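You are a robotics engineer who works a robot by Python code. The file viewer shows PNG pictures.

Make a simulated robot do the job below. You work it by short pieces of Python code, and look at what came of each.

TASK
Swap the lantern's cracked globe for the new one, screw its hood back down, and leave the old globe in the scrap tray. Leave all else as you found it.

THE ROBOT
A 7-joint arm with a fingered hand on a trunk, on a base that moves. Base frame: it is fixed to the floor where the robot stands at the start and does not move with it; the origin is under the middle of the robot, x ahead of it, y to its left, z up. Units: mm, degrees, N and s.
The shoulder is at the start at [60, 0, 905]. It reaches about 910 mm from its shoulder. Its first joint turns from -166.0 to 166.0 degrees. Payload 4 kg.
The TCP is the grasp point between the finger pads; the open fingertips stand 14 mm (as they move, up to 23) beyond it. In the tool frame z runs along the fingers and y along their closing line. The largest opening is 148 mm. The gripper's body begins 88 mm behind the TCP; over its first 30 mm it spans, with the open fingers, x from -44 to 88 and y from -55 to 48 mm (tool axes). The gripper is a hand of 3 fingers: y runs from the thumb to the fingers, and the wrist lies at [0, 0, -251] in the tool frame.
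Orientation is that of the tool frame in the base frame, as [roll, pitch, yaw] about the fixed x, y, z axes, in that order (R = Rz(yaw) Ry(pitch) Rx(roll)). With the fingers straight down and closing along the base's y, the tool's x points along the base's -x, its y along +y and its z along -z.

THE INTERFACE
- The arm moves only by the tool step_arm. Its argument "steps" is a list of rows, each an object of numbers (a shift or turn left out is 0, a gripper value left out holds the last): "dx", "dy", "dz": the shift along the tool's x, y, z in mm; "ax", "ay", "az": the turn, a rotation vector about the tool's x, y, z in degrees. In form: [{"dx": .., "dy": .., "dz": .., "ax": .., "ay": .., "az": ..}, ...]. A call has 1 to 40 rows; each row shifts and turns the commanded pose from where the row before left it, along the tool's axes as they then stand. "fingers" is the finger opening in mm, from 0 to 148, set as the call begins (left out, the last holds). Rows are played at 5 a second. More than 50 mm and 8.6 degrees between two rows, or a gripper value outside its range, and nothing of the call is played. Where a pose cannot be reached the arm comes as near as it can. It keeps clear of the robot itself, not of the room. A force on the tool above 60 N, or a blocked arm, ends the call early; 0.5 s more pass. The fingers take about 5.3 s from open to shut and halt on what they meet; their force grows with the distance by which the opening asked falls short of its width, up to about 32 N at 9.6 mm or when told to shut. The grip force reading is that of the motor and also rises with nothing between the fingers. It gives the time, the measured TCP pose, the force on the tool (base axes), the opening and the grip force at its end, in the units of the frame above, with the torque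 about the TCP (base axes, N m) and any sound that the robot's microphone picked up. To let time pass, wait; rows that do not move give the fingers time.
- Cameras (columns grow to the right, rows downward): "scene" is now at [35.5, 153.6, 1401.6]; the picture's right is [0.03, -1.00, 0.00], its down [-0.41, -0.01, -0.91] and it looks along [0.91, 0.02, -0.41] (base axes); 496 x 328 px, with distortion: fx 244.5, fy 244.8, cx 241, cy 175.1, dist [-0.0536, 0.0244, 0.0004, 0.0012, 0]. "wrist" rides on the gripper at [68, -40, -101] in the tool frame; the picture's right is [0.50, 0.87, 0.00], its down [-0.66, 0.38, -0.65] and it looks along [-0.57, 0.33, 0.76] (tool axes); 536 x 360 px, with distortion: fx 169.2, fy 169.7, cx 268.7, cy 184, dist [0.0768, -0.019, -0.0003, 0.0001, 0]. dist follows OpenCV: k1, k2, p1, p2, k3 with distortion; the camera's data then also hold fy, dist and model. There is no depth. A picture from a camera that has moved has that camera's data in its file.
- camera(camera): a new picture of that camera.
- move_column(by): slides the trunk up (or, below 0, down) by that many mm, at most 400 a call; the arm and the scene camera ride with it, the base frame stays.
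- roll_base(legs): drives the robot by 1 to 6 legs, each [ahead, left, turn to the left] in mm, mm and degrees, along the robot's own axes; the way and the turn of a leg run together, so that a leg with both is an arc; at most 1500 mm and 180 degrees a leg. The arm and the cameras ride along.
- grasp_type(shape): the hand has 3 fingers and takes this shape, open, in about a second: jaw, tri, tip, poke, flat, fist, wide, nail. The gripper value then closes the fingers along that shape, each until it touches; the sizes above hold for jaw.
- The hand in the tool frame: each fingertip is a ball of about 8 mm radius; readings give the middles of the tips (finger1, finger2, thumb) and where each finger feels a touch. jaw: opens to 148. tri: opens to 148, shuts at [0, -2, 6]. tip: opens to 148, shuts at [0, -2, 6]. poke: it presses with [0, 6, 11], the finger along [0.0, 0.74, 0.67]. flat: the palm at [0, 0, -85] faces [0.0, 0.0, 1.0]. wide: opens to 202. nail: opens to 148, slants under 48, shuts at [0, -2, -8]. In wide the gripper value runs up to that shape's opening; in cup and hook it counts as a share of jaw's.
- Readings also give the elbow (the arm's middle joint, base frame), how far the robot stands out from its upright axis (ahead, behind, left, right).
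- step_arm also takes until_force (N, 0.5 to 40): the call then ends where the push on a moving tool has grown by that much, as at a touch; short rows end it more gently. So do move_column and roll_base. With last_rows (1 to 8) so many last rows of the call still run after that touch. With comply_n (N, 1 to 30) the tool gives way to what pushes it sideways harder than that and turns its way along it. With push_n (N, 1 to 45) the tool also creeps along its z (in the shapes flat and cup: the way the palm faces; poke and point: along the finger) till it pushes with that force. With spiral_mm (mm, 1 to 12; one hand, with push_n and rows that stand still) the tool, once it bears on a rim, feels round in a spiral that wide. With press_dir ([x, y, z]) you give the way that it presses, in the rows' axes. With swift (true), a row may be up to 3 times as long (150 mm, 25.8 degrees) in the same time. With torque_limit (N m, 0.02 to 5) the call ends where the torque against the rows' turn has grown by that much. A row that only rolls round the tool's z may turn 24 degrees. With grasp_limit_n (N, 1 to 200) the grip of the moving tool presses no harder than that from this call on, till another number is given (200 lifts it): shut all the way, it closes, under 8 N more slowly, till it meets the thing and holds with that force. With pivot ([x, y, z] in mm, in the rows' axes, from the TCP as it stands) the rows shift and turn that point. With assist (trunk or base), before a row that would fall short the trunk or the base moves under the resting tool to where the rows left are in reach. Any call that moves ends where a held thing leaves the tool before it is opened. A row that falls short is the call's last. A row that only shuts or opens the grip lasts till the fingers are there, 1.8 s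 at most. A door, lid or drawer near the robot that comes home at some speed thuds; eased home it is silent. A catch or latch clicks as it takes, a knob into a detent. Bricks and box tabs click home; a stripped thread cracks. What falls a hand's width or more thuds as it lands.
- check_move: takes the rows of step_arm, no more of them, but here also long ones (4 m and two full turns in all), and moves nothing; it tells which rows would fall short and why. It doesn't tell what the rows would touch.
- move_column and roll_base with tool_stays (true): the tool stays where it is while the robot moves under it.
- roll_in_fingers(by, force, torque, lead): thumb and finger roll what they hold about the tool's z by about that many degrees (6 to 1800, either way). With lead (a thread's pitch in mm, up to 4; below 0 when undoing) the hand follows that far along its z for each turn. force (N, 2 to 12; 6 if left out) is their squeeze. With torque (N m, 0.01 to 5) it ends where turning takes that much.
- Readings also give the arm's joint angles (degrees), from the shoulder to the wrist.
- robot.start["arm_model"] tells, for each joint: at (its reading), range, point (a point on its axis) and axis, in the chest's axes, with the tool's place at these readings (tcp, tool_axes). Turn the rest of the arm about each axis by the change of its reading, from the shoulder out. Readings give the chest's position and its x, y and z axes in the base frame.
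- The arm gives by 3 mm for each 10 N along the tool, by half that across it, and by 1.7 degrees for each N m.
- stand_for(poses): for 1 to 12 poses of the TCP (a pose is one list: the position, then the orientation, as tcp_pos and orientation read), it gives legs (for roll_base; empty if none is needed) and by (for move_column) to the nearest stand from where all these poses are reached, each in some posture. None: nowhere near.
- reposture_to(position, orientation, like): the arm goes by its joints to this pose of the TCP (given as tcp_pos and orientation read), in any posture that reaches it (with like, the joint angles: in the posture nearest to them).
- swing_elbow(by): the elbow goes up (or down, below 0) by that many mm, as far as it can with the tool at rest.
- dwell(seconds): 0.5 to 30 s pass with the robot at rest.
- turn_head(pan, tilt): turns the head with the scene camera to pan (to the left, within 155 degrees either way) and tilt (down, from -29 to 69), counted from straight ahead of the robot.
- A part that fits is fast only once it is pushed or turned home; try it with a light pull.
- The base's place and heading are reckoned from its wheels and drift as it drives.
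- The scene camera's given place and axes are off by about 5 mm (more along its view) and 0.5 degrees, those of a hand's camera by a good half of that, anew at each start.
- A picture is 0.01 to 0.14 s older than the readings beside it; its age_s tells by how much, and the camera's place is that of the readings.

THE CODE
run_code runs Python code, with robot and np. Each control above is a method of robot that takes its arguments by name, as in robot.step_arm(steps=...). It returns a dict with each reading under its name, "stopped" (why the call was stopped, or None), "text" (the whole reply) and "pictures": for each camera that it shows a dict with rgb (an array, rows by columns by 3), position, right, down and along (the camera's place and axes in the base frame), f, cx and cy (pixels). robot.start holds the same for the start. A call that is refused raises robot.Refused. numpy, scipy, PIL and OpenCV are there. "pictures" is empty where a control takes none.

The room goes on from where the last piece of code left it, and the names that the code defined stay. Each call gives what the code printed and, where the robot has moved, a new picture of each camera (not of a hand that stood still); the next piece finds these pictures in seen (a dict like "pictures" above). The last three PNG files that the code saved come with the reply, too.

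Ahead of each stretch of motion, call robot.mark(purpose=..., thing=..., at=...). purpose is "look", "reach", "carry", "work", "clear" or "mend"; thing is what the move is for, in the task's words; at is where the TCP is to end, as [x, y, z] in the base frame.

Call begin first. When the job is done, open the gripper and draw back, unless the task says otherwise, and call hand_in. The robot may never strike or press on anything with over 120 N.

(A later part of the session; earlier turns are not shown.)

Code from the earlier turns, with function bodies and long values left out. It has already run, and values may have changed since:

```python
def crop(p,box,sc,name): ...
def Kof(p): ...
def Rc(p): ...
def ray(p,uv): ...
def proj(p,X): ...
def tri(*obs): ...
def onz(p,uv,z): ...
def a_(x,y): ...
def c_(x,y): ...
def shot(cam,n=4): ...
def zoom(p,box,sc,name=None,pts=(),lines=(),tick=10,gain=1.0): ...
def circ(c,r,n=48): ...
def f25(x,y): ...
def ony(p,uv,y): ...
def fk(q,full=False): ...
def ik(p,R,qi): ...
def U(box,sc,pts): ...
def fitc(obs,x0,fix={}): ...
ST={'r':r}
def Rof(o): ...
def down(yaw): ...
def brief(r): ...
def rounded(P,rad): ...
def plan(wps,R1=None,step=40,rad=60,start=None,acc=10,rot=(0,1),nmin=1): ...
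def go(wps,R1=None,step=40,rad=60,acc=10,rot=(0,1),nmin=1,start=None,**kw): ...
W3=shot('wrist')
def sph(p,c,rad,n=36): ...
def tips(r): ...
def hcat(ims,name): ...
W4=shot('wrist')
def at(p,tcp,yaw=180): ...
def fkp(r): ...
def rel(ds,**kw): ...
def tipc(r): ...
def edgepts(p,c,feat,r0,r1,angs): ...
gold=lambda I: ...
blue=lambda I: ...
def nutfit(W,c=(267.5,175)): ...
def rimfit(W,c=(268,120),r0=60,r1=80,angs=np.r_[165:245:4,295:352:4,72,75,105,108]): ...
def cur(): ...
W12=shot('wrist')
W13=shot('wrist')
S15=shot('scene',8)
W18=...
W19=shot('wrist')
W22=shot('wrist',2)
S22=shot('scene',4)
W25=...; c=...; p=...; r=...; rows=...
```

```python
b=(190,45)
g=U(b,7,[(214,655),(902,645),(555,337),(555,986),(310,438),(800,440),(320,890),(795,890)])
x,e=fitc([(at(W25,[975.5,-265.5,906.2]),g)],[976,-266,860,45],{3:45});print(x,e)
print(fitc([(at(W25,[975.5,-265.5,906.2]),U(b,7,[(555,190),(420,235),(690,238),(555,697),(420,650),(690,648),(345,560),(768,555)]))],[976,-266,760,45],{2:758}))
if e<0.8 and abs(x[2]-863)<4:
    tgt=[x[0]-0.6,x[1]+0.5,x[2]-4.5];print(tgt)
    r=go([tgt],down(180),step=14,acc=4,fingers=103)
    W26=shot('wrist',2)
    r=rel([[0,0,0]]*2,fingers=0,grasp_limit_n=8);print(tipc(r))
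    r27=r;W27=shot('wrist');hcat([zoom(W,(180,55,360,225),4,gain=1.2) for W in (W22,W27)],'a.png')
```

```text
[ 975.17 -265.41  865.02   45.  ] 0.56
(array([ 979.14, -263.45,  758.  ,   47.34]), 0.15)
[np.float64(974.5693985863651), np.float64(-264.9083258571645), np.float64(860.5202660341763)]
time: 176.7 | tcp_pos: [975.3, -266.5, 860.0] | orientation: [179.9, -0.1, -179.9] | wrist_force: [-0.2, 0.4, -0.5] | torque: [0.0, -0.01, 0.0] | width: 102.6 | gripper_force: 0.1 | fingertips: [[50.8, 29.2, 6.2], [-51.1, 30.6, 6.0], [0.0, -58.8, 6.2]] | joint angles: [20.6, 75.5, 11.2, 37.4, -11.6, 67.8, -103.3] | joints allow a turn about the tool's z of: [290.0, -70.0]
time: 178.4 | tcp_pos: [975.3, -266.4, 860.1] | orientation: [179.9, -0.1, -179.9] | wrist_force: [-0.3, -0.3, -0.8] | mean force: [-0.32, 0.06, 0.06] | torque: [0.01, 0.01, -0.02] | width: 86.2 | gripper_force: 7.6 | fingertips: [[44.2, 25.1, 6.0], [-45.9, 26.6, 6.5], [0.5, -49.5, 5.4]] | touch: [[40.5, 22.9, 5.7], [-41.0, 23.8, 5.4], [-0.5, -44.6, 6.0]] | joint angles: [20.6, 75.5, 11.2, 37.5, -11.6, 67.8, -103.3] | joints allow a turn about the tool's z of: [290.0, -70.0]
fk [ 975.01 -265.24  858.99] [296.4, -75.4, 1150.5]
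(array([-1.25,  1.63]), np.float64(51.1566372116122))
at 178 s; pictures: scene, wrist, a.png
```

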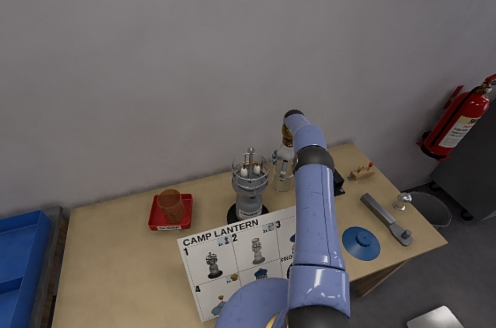

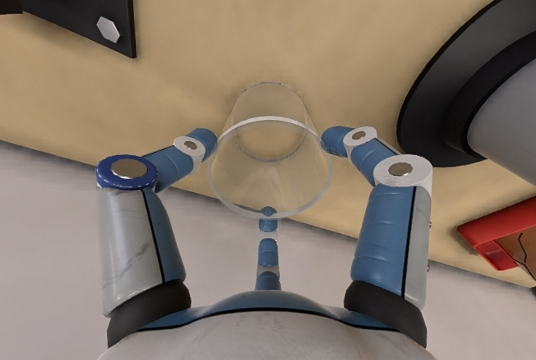

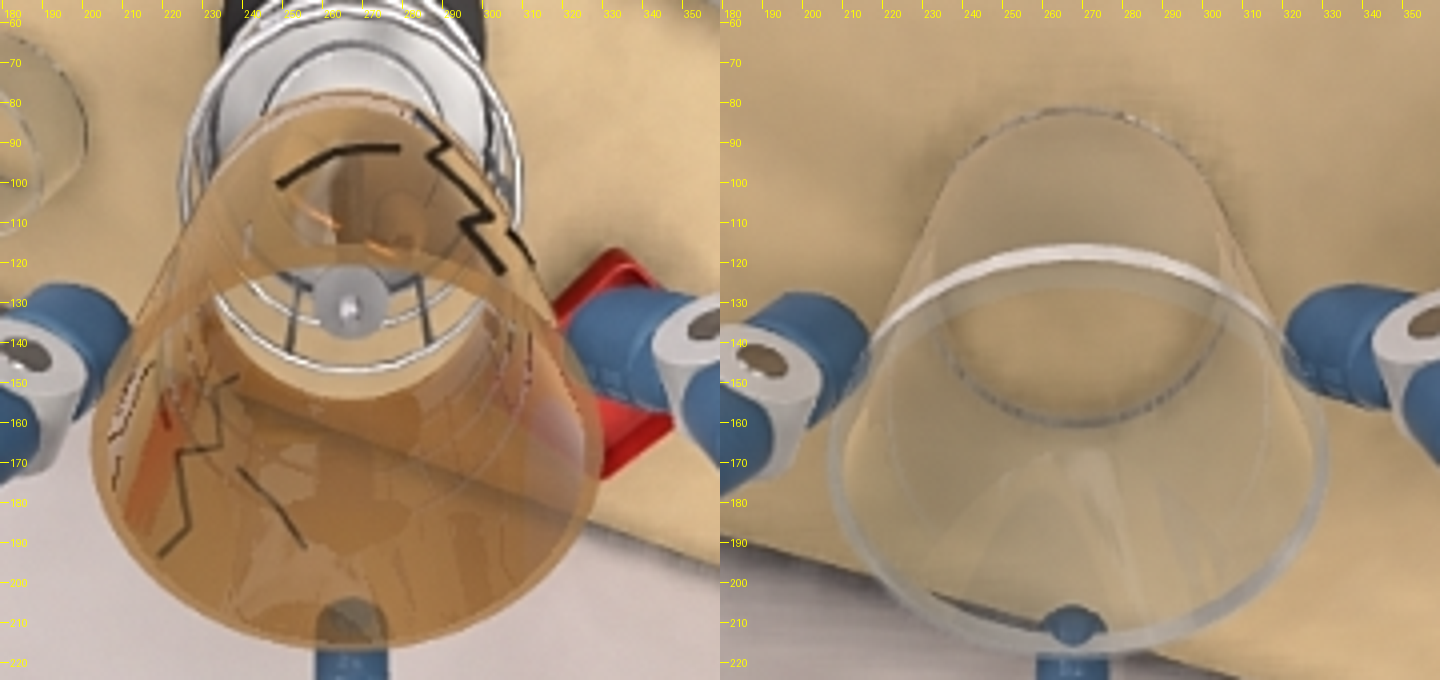

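```python
robot.mark(purpose="carry",thing="new globe",at=[833,-78,1086])
p,R=cur()
rows=plan([[p[0],p[1],990],[850,-220,1270],[833,-78,1295],[833,-78,1211]],down(180),rad=[70,55,35],acc=5,step=32)
print(len(rows),ST['poses'][8:]);c=robot.check_move(steps=rows)['text'];print(c)
if c.startswith('every'):
    r=brief(robot.step_arm(steps=rows));print(fkp(r),r['chest position'],tipc(r))
    r28=r;W28=shot('wrist');S28=shot('scene',8);print(W28['position'],W22['position'])
    hcat([zoom(W,(195,55,340,225),5,gain=1.2) for W in (W22,W28)],'a.png');hcat([zoom(S,(215,100,295,200),8,gain=1.4) for S in (S22,S28)],'b.png')
```

```text
26 [[ 947.88 -255.8  1050.68]
 [ 935.4  -251.23 1078.72]
 [ 922.88 -246.66 1106.75]
 [ 910.37 -242.08 1134.78]
 [ 897.86 -237.5  1162.8 ]
 [ 885.35 -232.93 1190.83]
 [ 872.83 -228.35 1218.86]
 [ 860.61 -219.49 1245.8 ]
 [ 850.46 -199.68 1267.01]
 [ 844.27 -171.68 1278.38]
 [ 840.58 -141.35 1283.85]
 [ 836.95 -111.   1289.16]
 [ 833.75  -84.25 1282.39]
 [ 833.    -78.   1259.49]
 [ 833.    -78.   1240.09]
 [ 833.    -78.   1225.55]
 [ 833.    -78.   1215.85]
 [ 833.    -78.   1211.  ]]
every row is in reach
fingertips at the last pose, as now bent (base frame): [[788.0, -52.0, 1204.0], [879.0, -51.0, 1204.0], [833.0, -127.0, 1204.0]]
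time: 184.0 | tcp_pos: [833.2, -77.2, 1208.1] | orientation: [-179.9, 0.0, 180.0] | wrist_force: [0.4, -0.9, -1.3] | torque: [-0.02, -0.03, 0.03] | width: 85.6 | gripper_force: 7.9 | fingertips: [[44.2, 25.1, 6.0], [-47.3, 24.9, 6.0], [0.5, -49.5, 5.4]] | touch: [[38.3, 22.3, 6.0], [-42.6, 23.4, 6.0], [-0.5, -44.4, 6.0]] | joint angles: [12.2, 20.9, 17.1, 74.9, -6.2, 84.9, -85.6] | joints allow a turn about the tool's z of: [270.0, -90.0]
[ 833.72  -77.24 1209.49] [296.5, -75.2, 1150.5] (array([-1.5 ,  1.77]), np.float64(51.30962254951556))
[ 764.  -116.5 1311. ] [ 763.5 -116.1 1312.9]
at 184 s; pictures: scene, wrist, a.png, b.png
```

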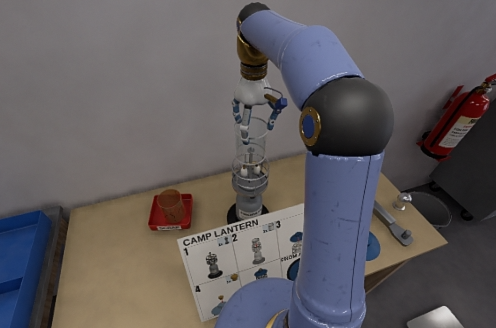

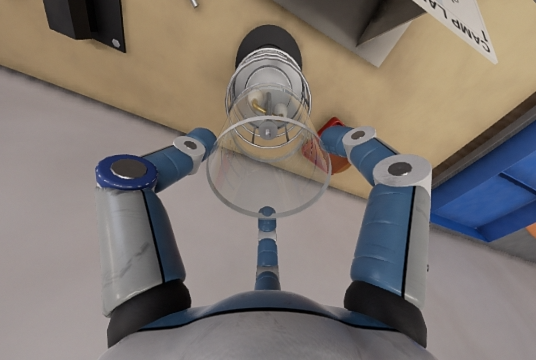

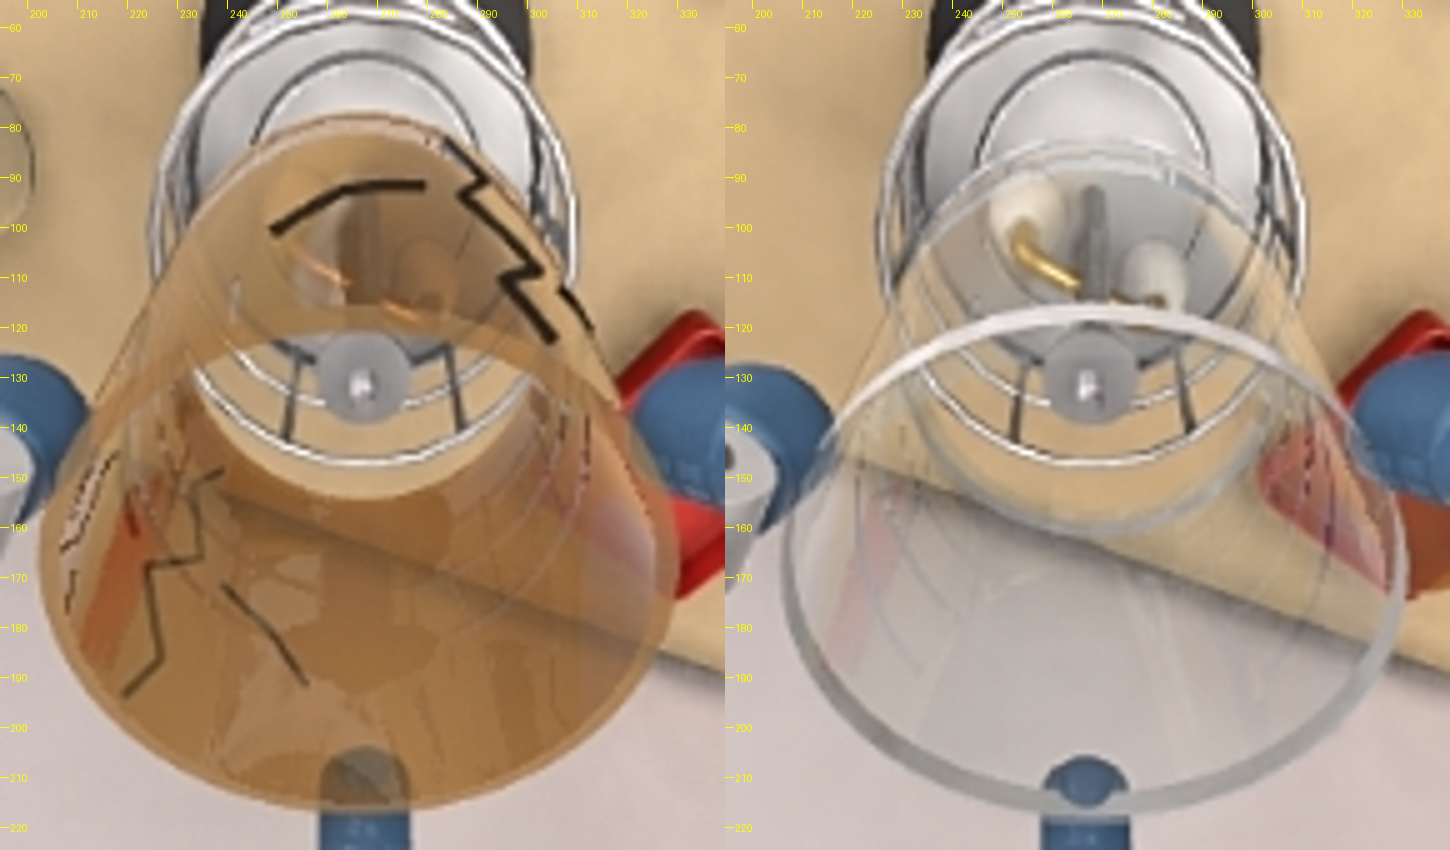

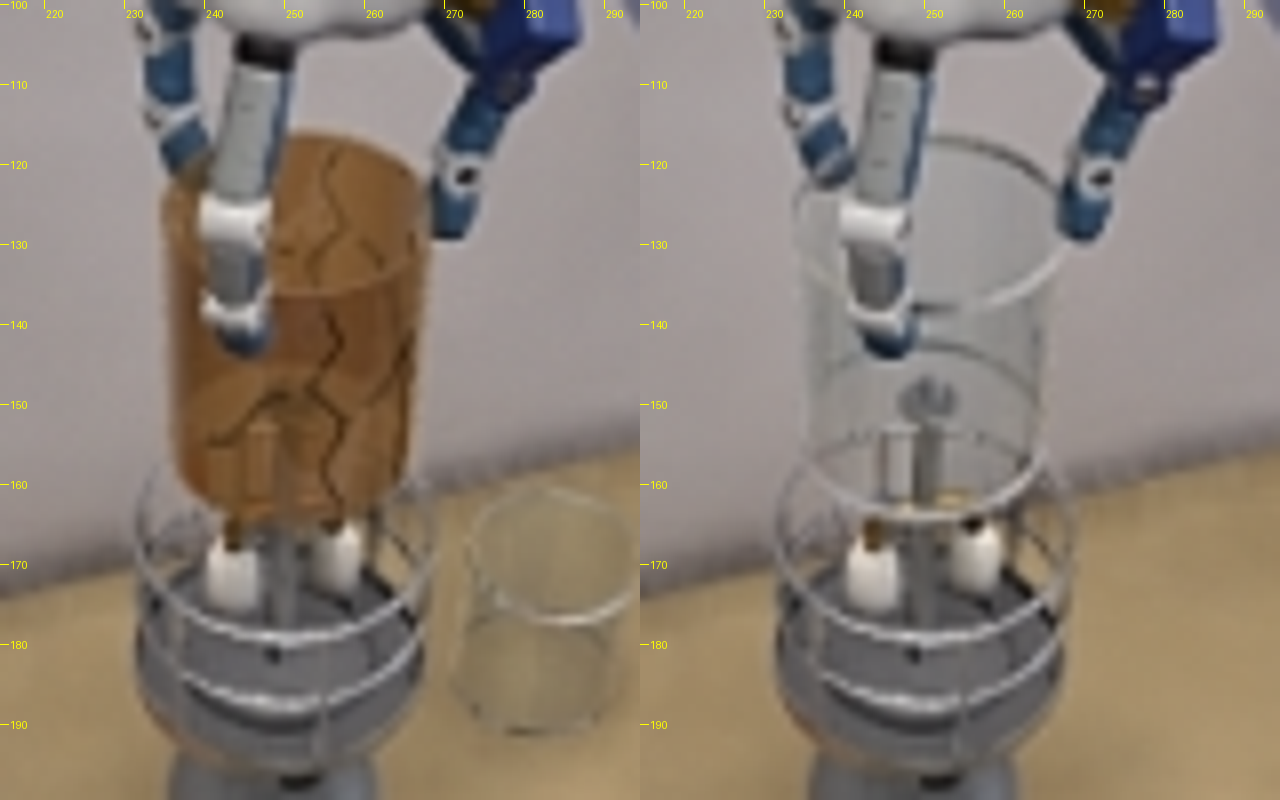

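```python
zoom(W28,(215,55,320,170),10,'a.png',gain=1.1);zoom(W27,(215,55,320,170),10,'b.png',gain=1.3);zoom(W26,(215,55,320,170),10,'c.png',gain=1.3)
```

```text
at 184 s; pictures: a.png, b.png, c.png
```

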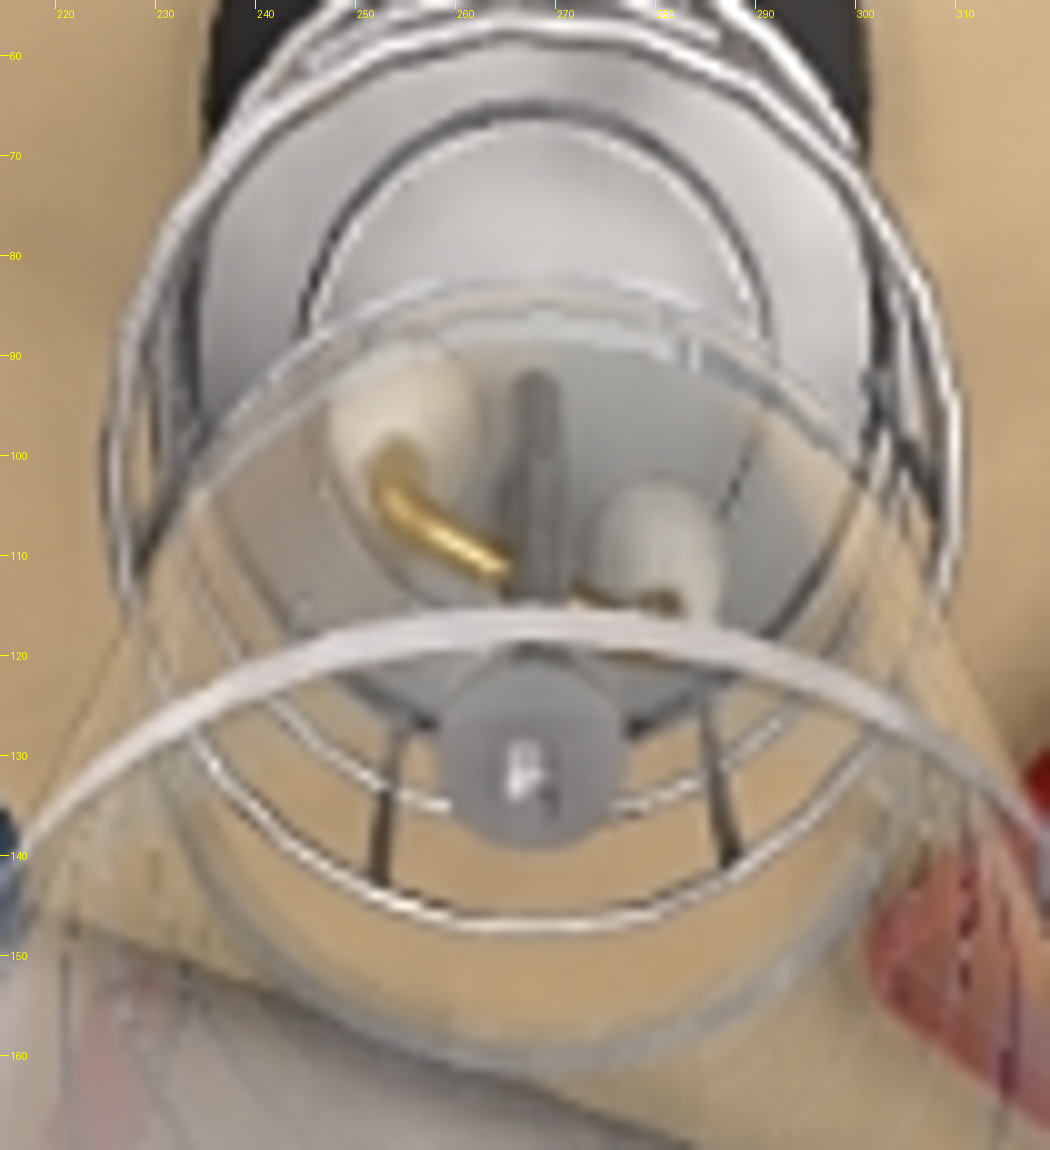

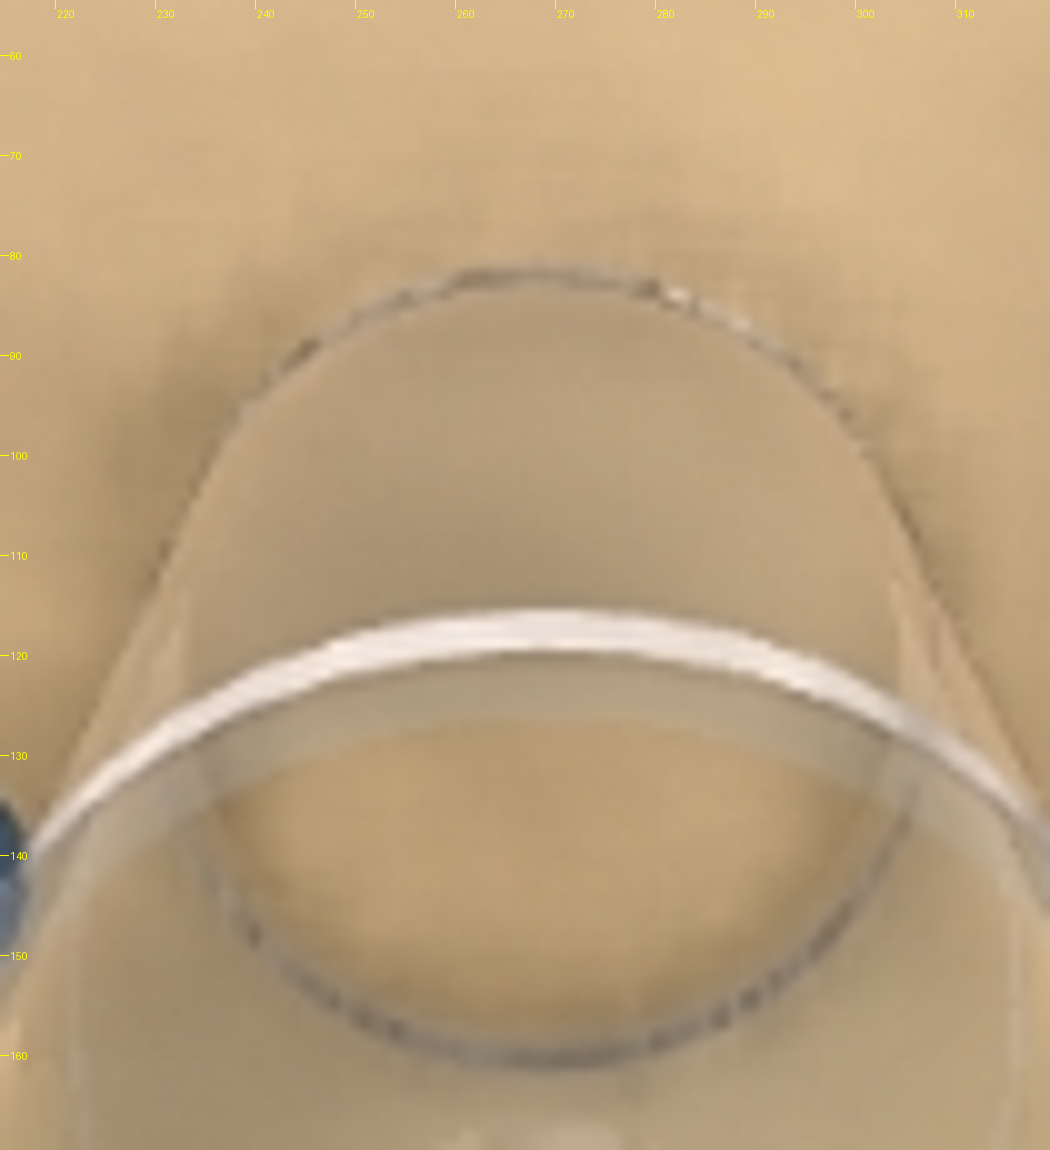

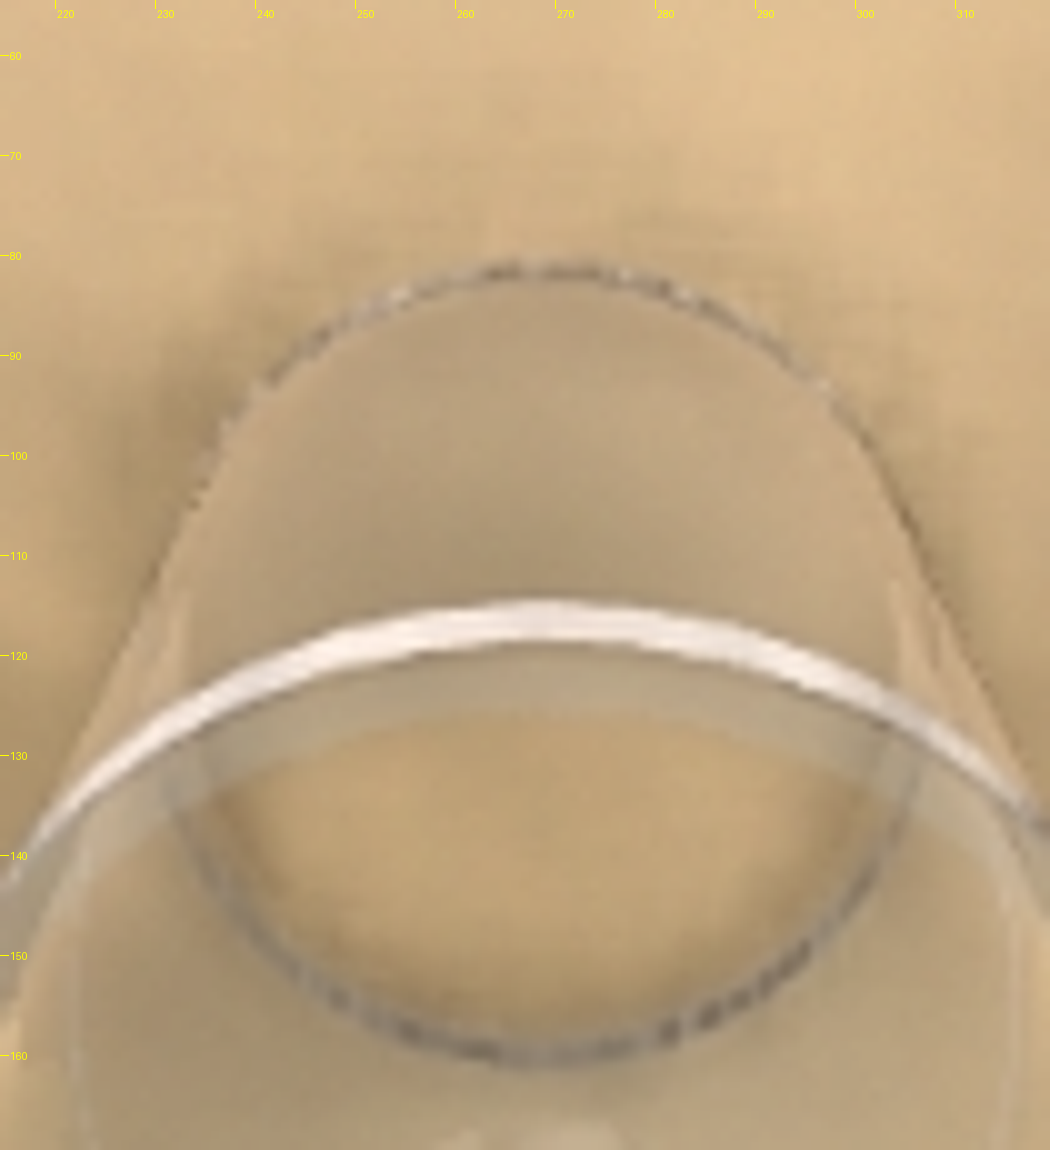

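```python
b=(215,55);T=np.array([833.2,-77.1,1209.3]);A=at(W28,T)
foot=U(b,10,[(535,1079),(535,272),(300,1003),(775,1003),(185,870),(890,860),(360,315),(700,312)])
ring=U(b,10,[(535,103),(300,320),(772,320),(380,165),(690,165),(735,505),(400,590)])
for z in (1106,1109,1112): print('foot',fitc([(A,foot)],[834,-77,1109,45],{2:z}))
for z in (982,986,990,994): print('ring',fitc([(A,ring)],[834,-77,990,40],{2:z}))
top=U((195-145,55),5,[(781,555),(1410,555),(1093,304),(1090,822),(880,385),(1310,385),(880,745),(1310,742)])
for z in (1210,1212,1214): print('top',fitc([(A,top)],[834,-77,990,40],{2:z}))
print('collar',fitc([(A,U(b,10,[(441,757),(627,757),(534,850),(534,667)]))],[834,-77,1130,11],{2:1130}))
# vanishing point of the lantern axis from the hood series
for W,c,r0,r1 in ((W3,(269,107),50,70),(W12,(268,112),54,74),(W4,(268,120),60,80),(W13,(268,130),68,90)):
    E=edgepts(W,c,blue,r0,r1,np.r_[175:245:4,295:345:4,72,75,105,108]);print(fitc([(W,E)],[834,-77,1092,70],{2:1092.5}))
```

```text
foot (array([ 840.56,  -73.9 , 1106.  ,   48.99]), 0.19)
foot (array([ 839.45,  -74.53, 1109.  ,   48.27]), 0.19)
foot (array([ 838.35,  -75.16, 1112.  ,   47.55]), 0.19)
ring (array([833.45, -78.51, 982.  ,  40.73]), 0.23)
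ring (array([832.61, -78.98, 986.  ,  40.23]), 0.23)
ring (array([831.78, -79.45, 990.  ,  39.73]), 0.23)
ring (array([830.95, -79.91, 994.  ,  39.24]), 0.23)
top (array([ 836.11,  -75.72, 1210.  ,   46.17]), 1.12)
top (array([ 834.7 ,  -76.54, 1212.  ,   45.25]), 1.12)
top (array([ 833.28,  -77.36, 1214.  ,   44.33]), 1.12)
collar (array([ 833.53,  -78.04, 1130.  ,   10.27]), 0.03)
(array([ 832.2 ,  -78.11, 1092.5 ,   69.82]), 0.08)
(array([ 834.57,  -78.12, 1092.5 ,   70.14]), 0.1)
(array([ 833.77,  -78.57, 1092.5 ,   69.9 ]), 0.1)
(array([ 833.47,  -77.67, 1092.5 ,   70.3 ]), 0.09)
at 184 s; pictures: none, as the robot has not moved
```

```python
zoom(A,(195,70,340,225),7,'a.png',gain=1.1,lines=[circ([834.7,-76.5,1212],45.25),circ([839.45,-74.5,1109],48.3)])
zoom(S28,(225,108,277,198),13,'b.png',gain=1.5)
```

```text
at 184 s; pictures: a.png, b.png
```

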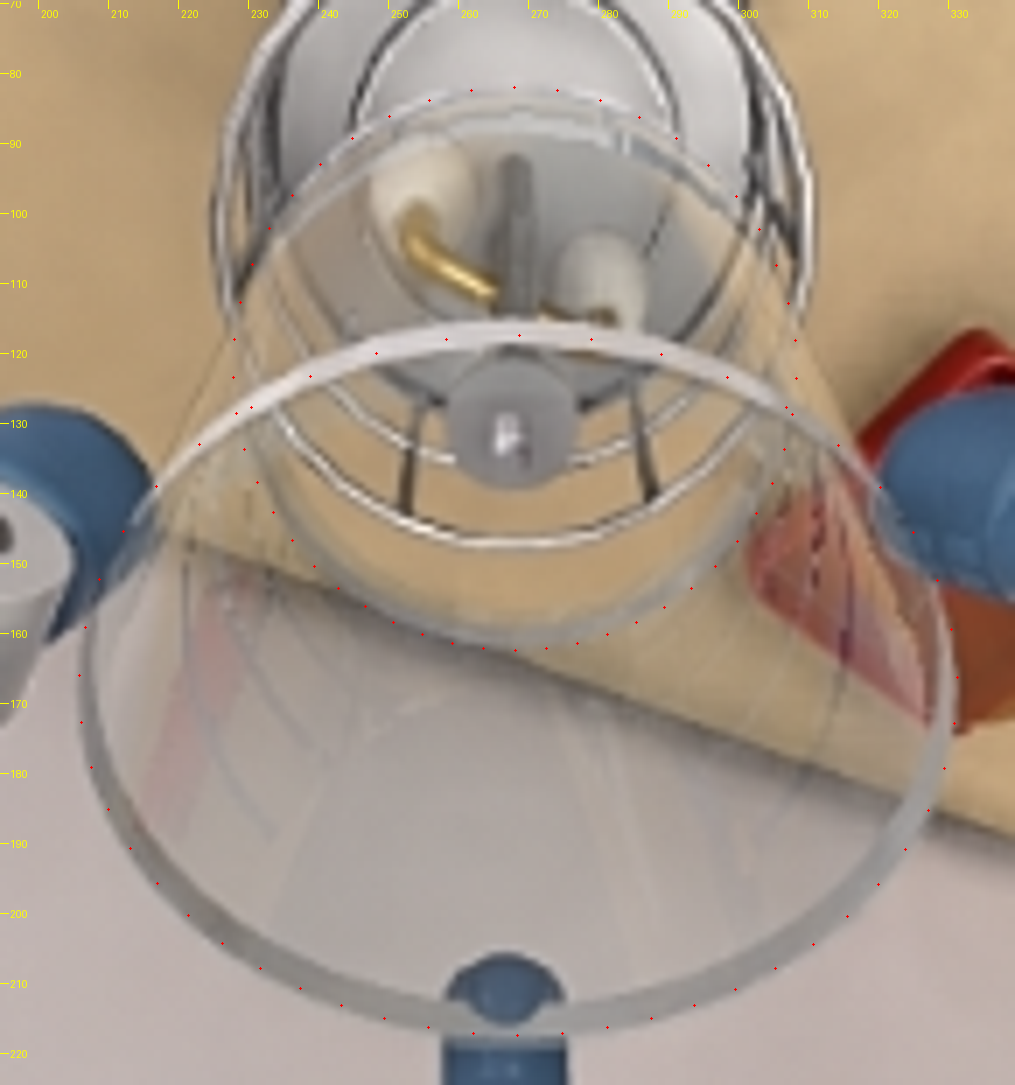

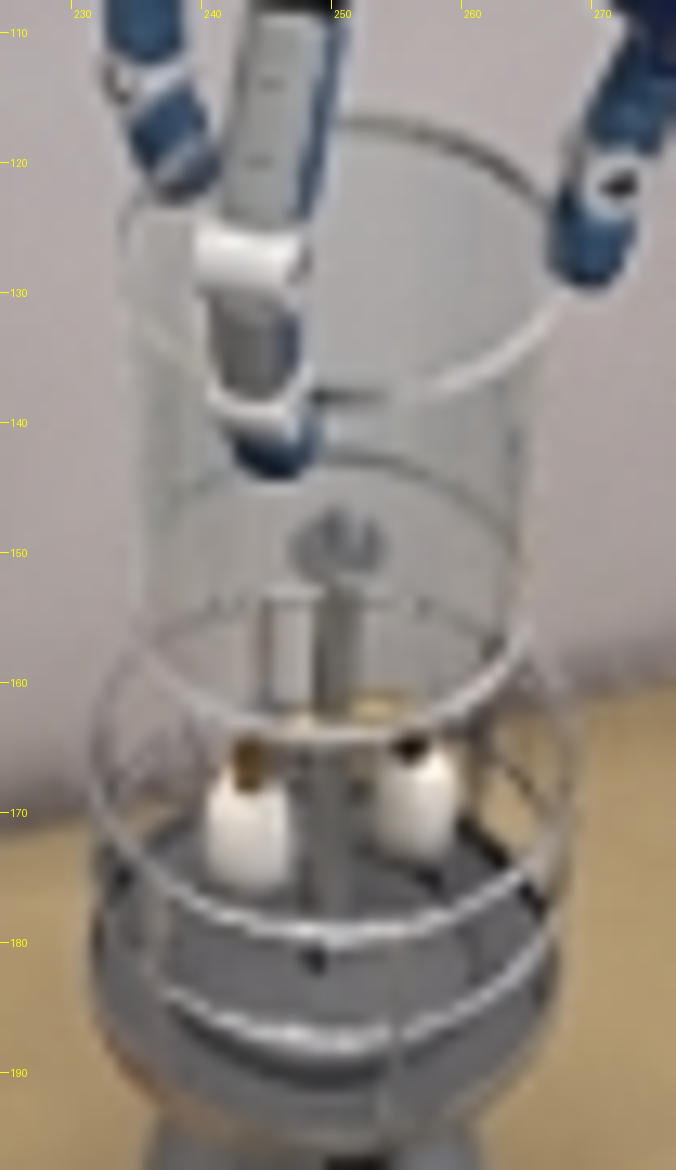

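```python
bS=(225,108)
cuv=U(bS,13,[(337,545)])[0]
print('collar',tri((A,U(b,10,[(534,758)])[0]),(S28,cuv)))
Sx=dict(S28);o,d=ray(S28,cuv);X=np.array([833.5,-78,1130.]);e=(X-o)-d*((X-o)@d);print(e);Sx['position']=S28['position']+e
topS=U(bS,13,[(122,235),(350,122),(450,140),(520,180),(340,397),(450,383),(530,335),(160,345)])
footS=U(bS,13,[(340,457),(430,475),(500,530),(190,497),(335,735),(440,712),(505,655),(220,707),(160,660)])
bb=(195,70)
topW=U(bb,7,[(88,690),(950,690),(520,337),(420,1015),(620,1015),(200,443),(840,443),(190,900),(840,905)])
footW=U(b,10,[(535,1060),(535,280),(310,990),(765,988),(200,865),(875,855),(360,325),(700,320)])
print('top',fitc([(A,topW),(Sx,topS)],[834,-77,1210,44]),'foot',fitc([(A,footW),(Sx,footS)],[834,-77,1110,44]))
for z in (1108,1112,1116): print(fitc([(Sx,footS)],[834,-77,1110,44],{2:z}),fitc([(A,footW)],[834,-77,1110,44],{2:z}))
for z in (1208,1212): print(fitc([(Sx,topS)],[834,-77,1110,44],{2:z}),fitc([(A,topW)],[834,-77,1110,44],{2:z}))
```

```text
collar (array([ 832.39,  -78.91, 1131.09]), [0.5, 0.5])
[ 0.4   1.53 -0.01]
top (array([ 835.76,  -75.87, 1208.84,   45.66]), 0.45) foot (array([ 836.48,  -76.45, 1114.4 ,   45.3 ]), 0.31)
(array([ 842.77,  -79.16, 1108.  ,   46.35]), 0.27) (array([ 838.81,  -74.95, 1108.  ,   46.69]), 0.16)
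(array([ 838.59,  -78.06, 1112.  ,   45.99]), 0.27) (array([ 837.36,  -75.77, 1112.  ,   45.77]), 0.16)
(array([ 834.4 ,  -76.95, 1116.  ,   45.62]), 0.27) (array([ 835.9 ,  -76.6 , 1116.  ,   44.85]), 0.16)
(array([ 837.25,  -77.24, 1208.  ,   46.9 ]), 0.21) (array([ 836.35,  -75.48, 1208.  ,   45.97]), 0.3)
(array([ 832.08,  -75.88, 1212.  ,   46.43]), 0.21) (array([ 833.57,  -77.09, 1212.  ,   44.18]), 0.3)
at 184 s; pictures: none, as the robot has not moved
```

```python
r=rel([[-1.2,-0.7,-5],[-1.4,-0.9,-9],[-0.5,-0.3,-12]]+[[0,0,-12]]*6+[[0,0,-8],[0,0,-4]])
r29=r;W29=shot('wrist');S29=shot('scene',8);print(W29['position'])
zoom(W29,(215,60,320,175),10,'a.png',gain=1.1);zoom(S29,(225,135,277,200),14,'b.png',gain=1.5)
```

```text
time: 186.7 | tcp_pos: [830.2, -78.8, 1099.5] | orientation: [-179.9, 0.1, 180.0] | wrist_force: [0.0, -0.8, -2.0] | torque: [-0.03, 0.01, 0.0] | width: 85.7 | gripper_force: 7.8 | fingertips: [[45.5, 23.7, 5.5], [-46.1, 25.1, 6.2], [0.5, -49.5, 5.4]] | touch: [[39.5, 21.8, 5.6], [-41.6, 22.8, 6.3], [-0.3, -43.9, 6.2]] | joint angles: [12.8, 23.0, 16.4, 91.5, -7.0, 66.3, -84.8] | joints allow a turn about the tool's z of: [310.0, -130.0]
fk [ 829.75  -78.81 1099.5 ] [296.4, -75.4, 1150.5]
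[ 760.6 -118.4 1200.6]
at 187 s; pictures: scene, wrist, a.png, b.png
```

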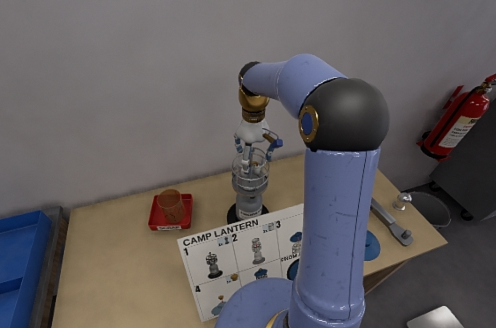

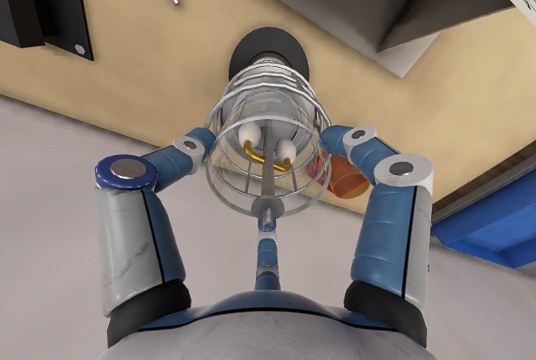

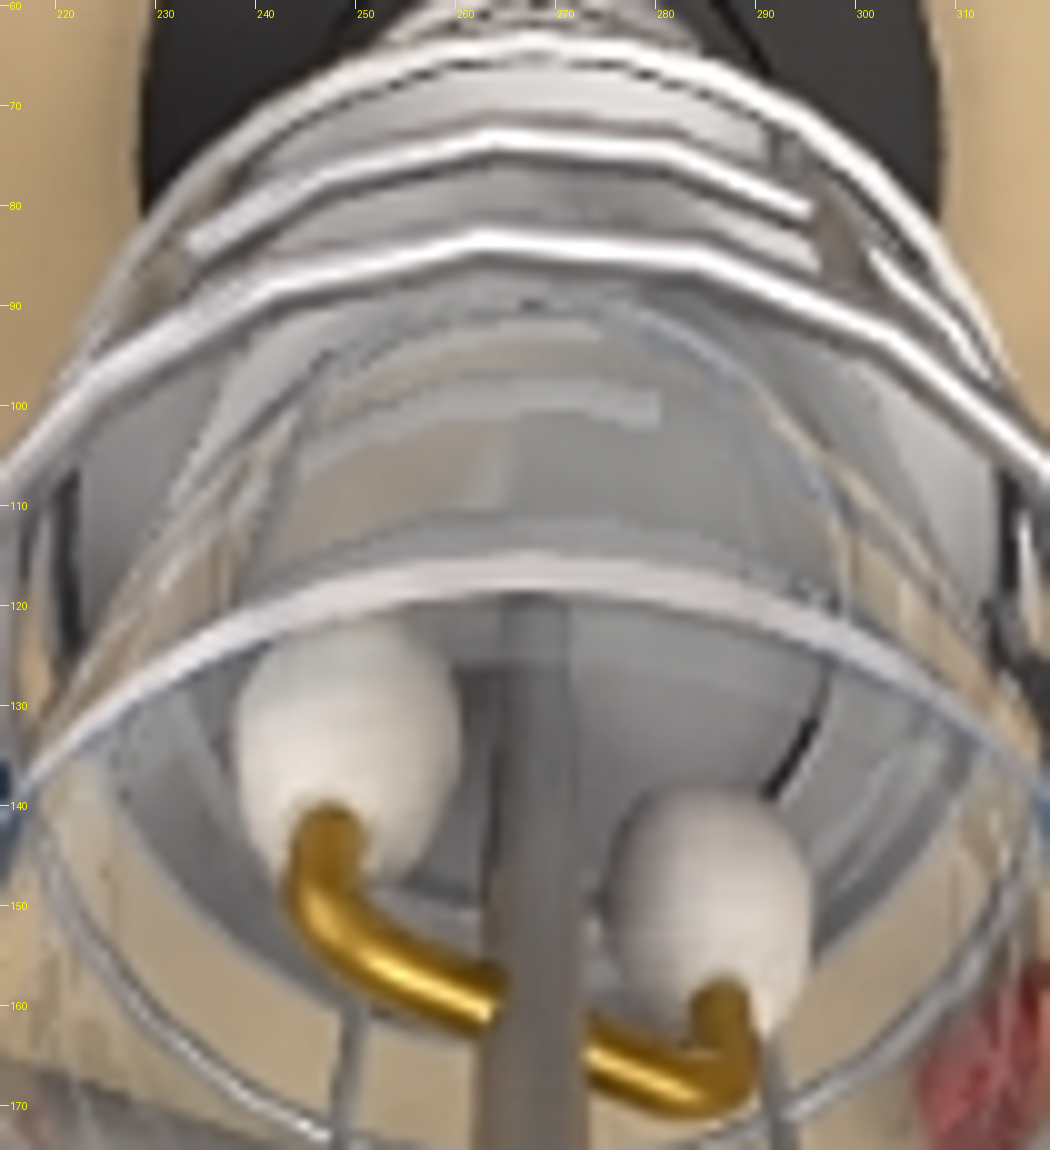

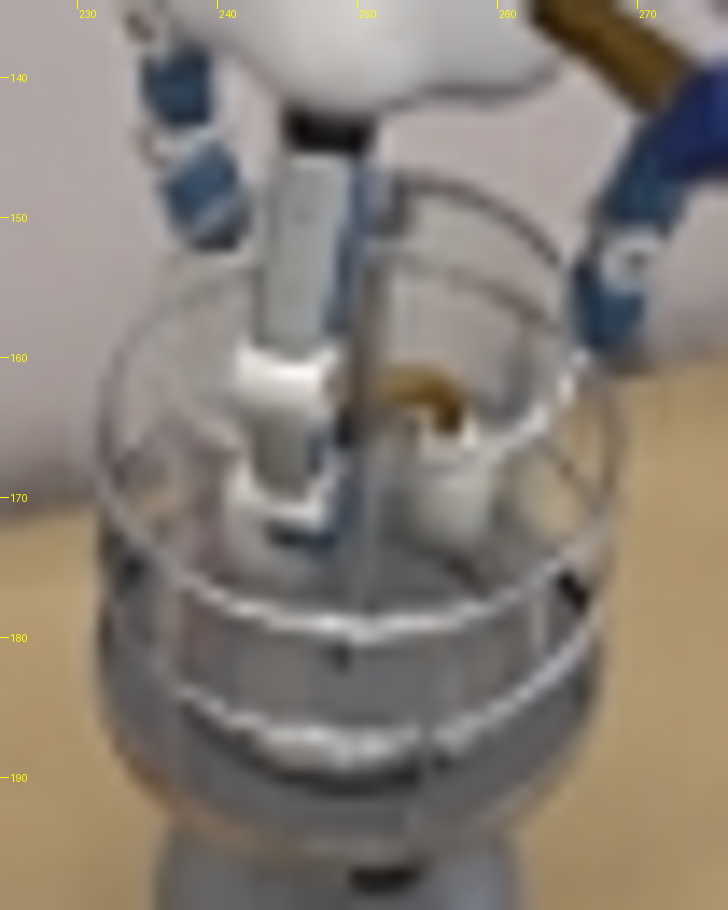

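```python
r=rel([[0,0,-3]]*2+[[0,0,-1.3]]*12,until_force=2.5)
r30=r;W30=shot('wrist');S30=shot('scene',8);print(W30['position'])
zoom(W30,(195,60,340,225),7,'a.png',gain=1.1);hcat([zoom(S,(225,135,277,200),12,gain=1.5) for S in (S15,S30)],'b.png')
```

```text
time: 189.5 | tcp_pos: [830.3, -78.7, 1084.0] | orientation: [-179.9, 0.1, 180.0] | wrist_force: [0.8, -0.2, -1.6] | torque: [0.0, -0.01, 0.0] | width: 85.7 | gripper_force: 8.5 | fingertips: [[45.5, 23.7, 5.5], [-47.1, 24.7, 6.6], [0.6, -50.9, 5.6]] | touch: [[38.6, 22.2, 4.7], [-42.0, 21.8, 6.1], [0.4, -45.5, 6.0]] | joint angles: [12.6, 23.9, 16.2, 92.9, -7.4, 64.1, -84.5] | joints allow a turn about the tool's z of: [310.0, -130.0] | stopped in row 12: the force on the tool changed by as much as was asked; the commanded pose now lies on the row's line, as far along as the tool got
fk [ 829.96  -78.75 1084.61] [296.4, -75.3, 1150.5]
[ 761.5 -116.7 1185.8]
at 189 s; pictures: scene, wrist, a.png, b.png
```

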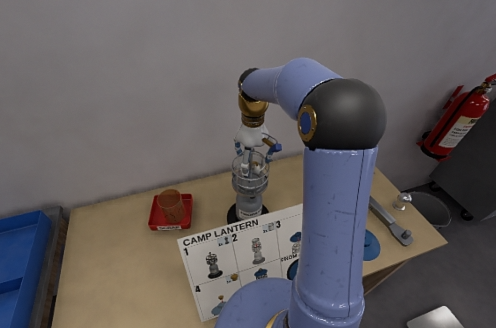

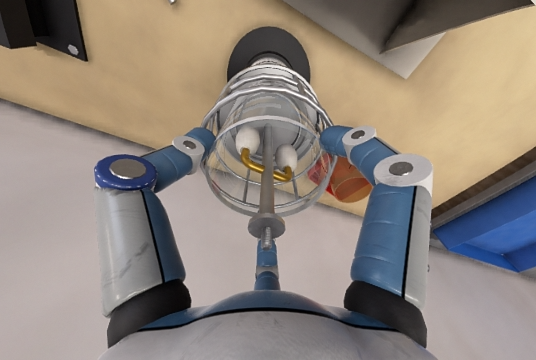

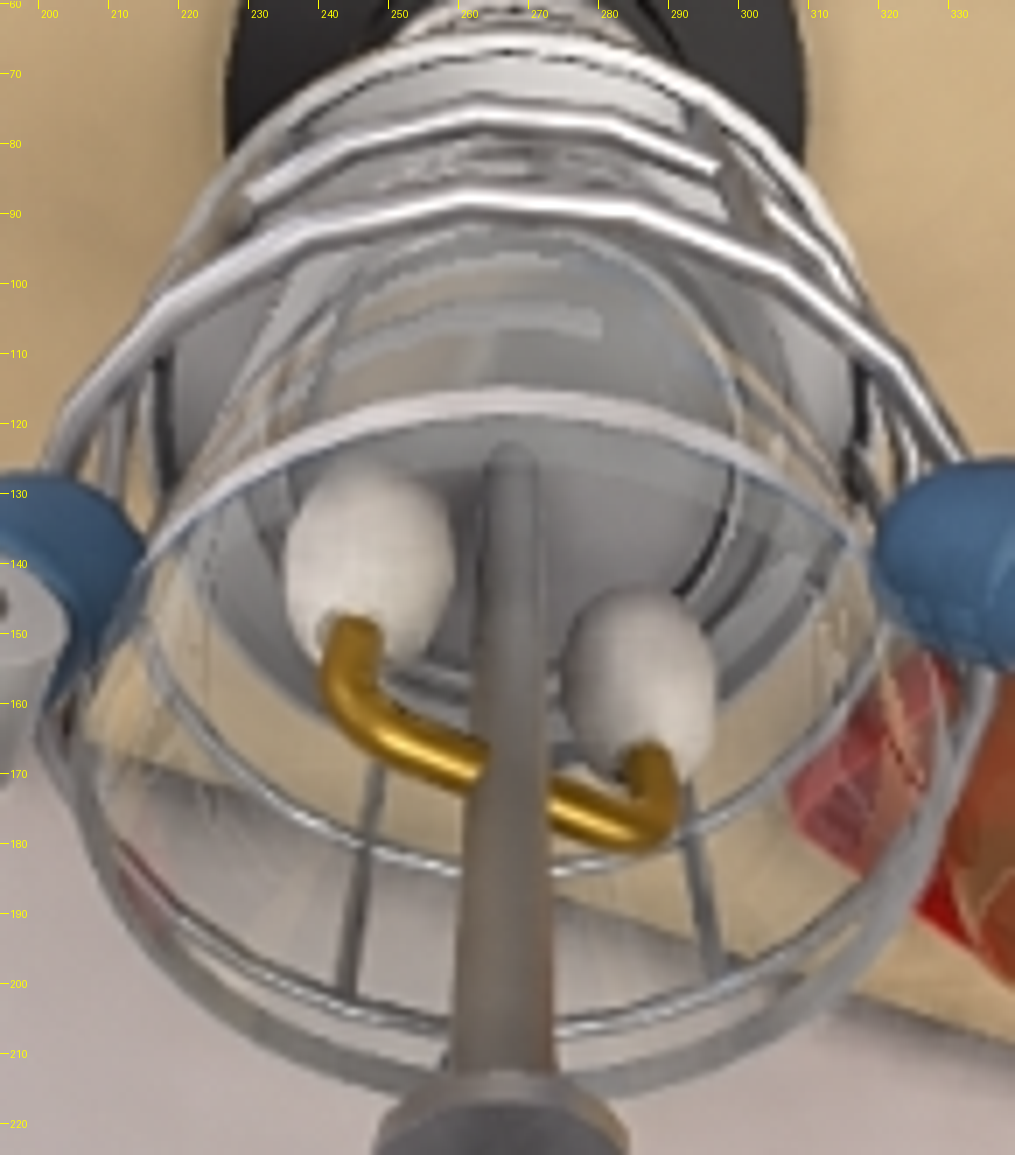

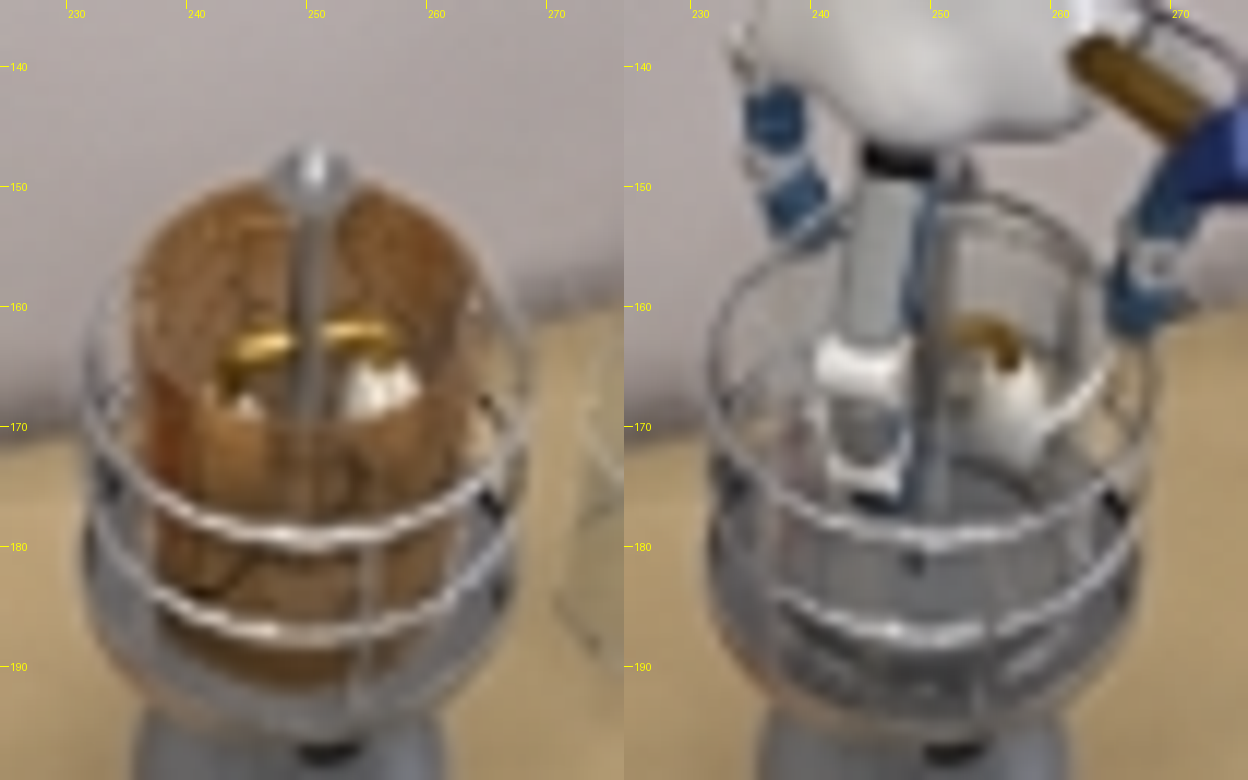

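```python
robot.mark(purpose="clear",thing="new globe",at=[830,-79,1125])
r=rel([[0,0,0]],fingers=106)
W31=shot('wrist',2)
r=rel([[0,0,8],[0,0,14],[0,0,18]])
W32=shot('wrist',2);r32=r
p,R=cur()
rows=plan([[p[0],p[1],1235],[639.3,-470.3,1170],[639.3,-470.3,830]],down(180),rad=[45,110],acc=9)
c=robot.check_move(steps=rows)['text'];print(c)
if c.startswith('every'):
    robot.mark(purpose="reach",thing="hood",at=[639,-470,798])
    r=brief(robot.step_arm(steps=rows,fingers=68));print(fkp(r),r['chest position'])
    r33=r;W33=shot('wrist');S33=shot('scene',8)
    print(W33['position'],rimfit(W33,c=(268,115),r0=56,r1=78,angs=np.r_[175:245:4,295:345:4,75:106:5]))
    hcat([zoom(S,(225,135,277,200),12,gain=1.5) for S in (S15,S33)],'b.png');hcat([zoom(W,(195,50,340,225),5,gain=1.1) for W in (W31,W32)],'a.png')
```

```text
time: 191.0 | tcp_pos: [830.4, -78.6, 1083.7] | orientation: [-179.9, 0.1, 180.0] | wrist_force: [0.9, 0.4, -0.4] | mean force: [0.02, 0.03, 0.03] | torque: [0.04, 0.03, -0.01] | width: 105.0 | gripper_force: 0.1 | fingertips: [[53.3, 30.3, 6.2], [-52.4, 30.4, 6.2], [0.1, -61.3, 6.1]] | joint angles: [12.6, 24.0, 16.3, 92.9, -7.4, 64.0, -84.5] | joints allow a turn about the tool's z of: [310.0, -130.0]
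fk [ 830.3   -77.88 1083.87] [296.3, -75.3, 1150.5]
time: 191.9 | tcp_pos: [830.6, -78.9, 1125.7] | orientation: [-179.9, 0.3, 180.0] | wrist_force: [-0.9, -0.5, 0.2] | torque: [0.02, -0.01, 0.01] | width: 105.5 | gripper_force: 0.1 | fingertips: [[53.3, 30.3, 6.2], [-52.4, 30.4, 6.2], [0.1, -61.3, 6.1]] | joint angles: [12.8, 21.8, 16.6, 88.6, -6.6, 70.3, -85.1] | joints allow a turn about the tool's z of: [310.0, -130.0]
fk [ 829.95  -78.31 1125.09] [296.2, -75.3, 1150.5]
every row is in reach
fingertips at the last pose, as now bent (base frame): [[585.0, -441.0, 824.0], [691.0, -441.0, 824.0], [638.0, -532.0, 824.0]]
time: 197.4 | tcp_pos: [638.1, -469.5, 829.5] | orientation: [-180.0, 0.2, 180.0] | wrist_force: [0.1, 0.3, 0.1] | torque: [-0.03, 0.01, 0.0] | width: 68.3 | gripper_force: 0.1 | fingertips: [[34.9, 21.2, 5.7], [-35.8, 21.1, 6.7], [-1.0, -41.7, 5.6]] | joint angles: [54.6, 50.6, 0.1, 97.7, 0.1, 31.6, -144.6] | joints allow a turn about the tool's z of: [360.0, -70.0]
[ 638.4  -470.07  828.54] [296.2, -75.4, 1150.5]
[ 568.7 -510.7  930.5] (array([ 499.49, -549.09, 1101.02,   70.  ]), 0.1)
at 197 s; pictures: scene, wrist, b.png, a.png
```

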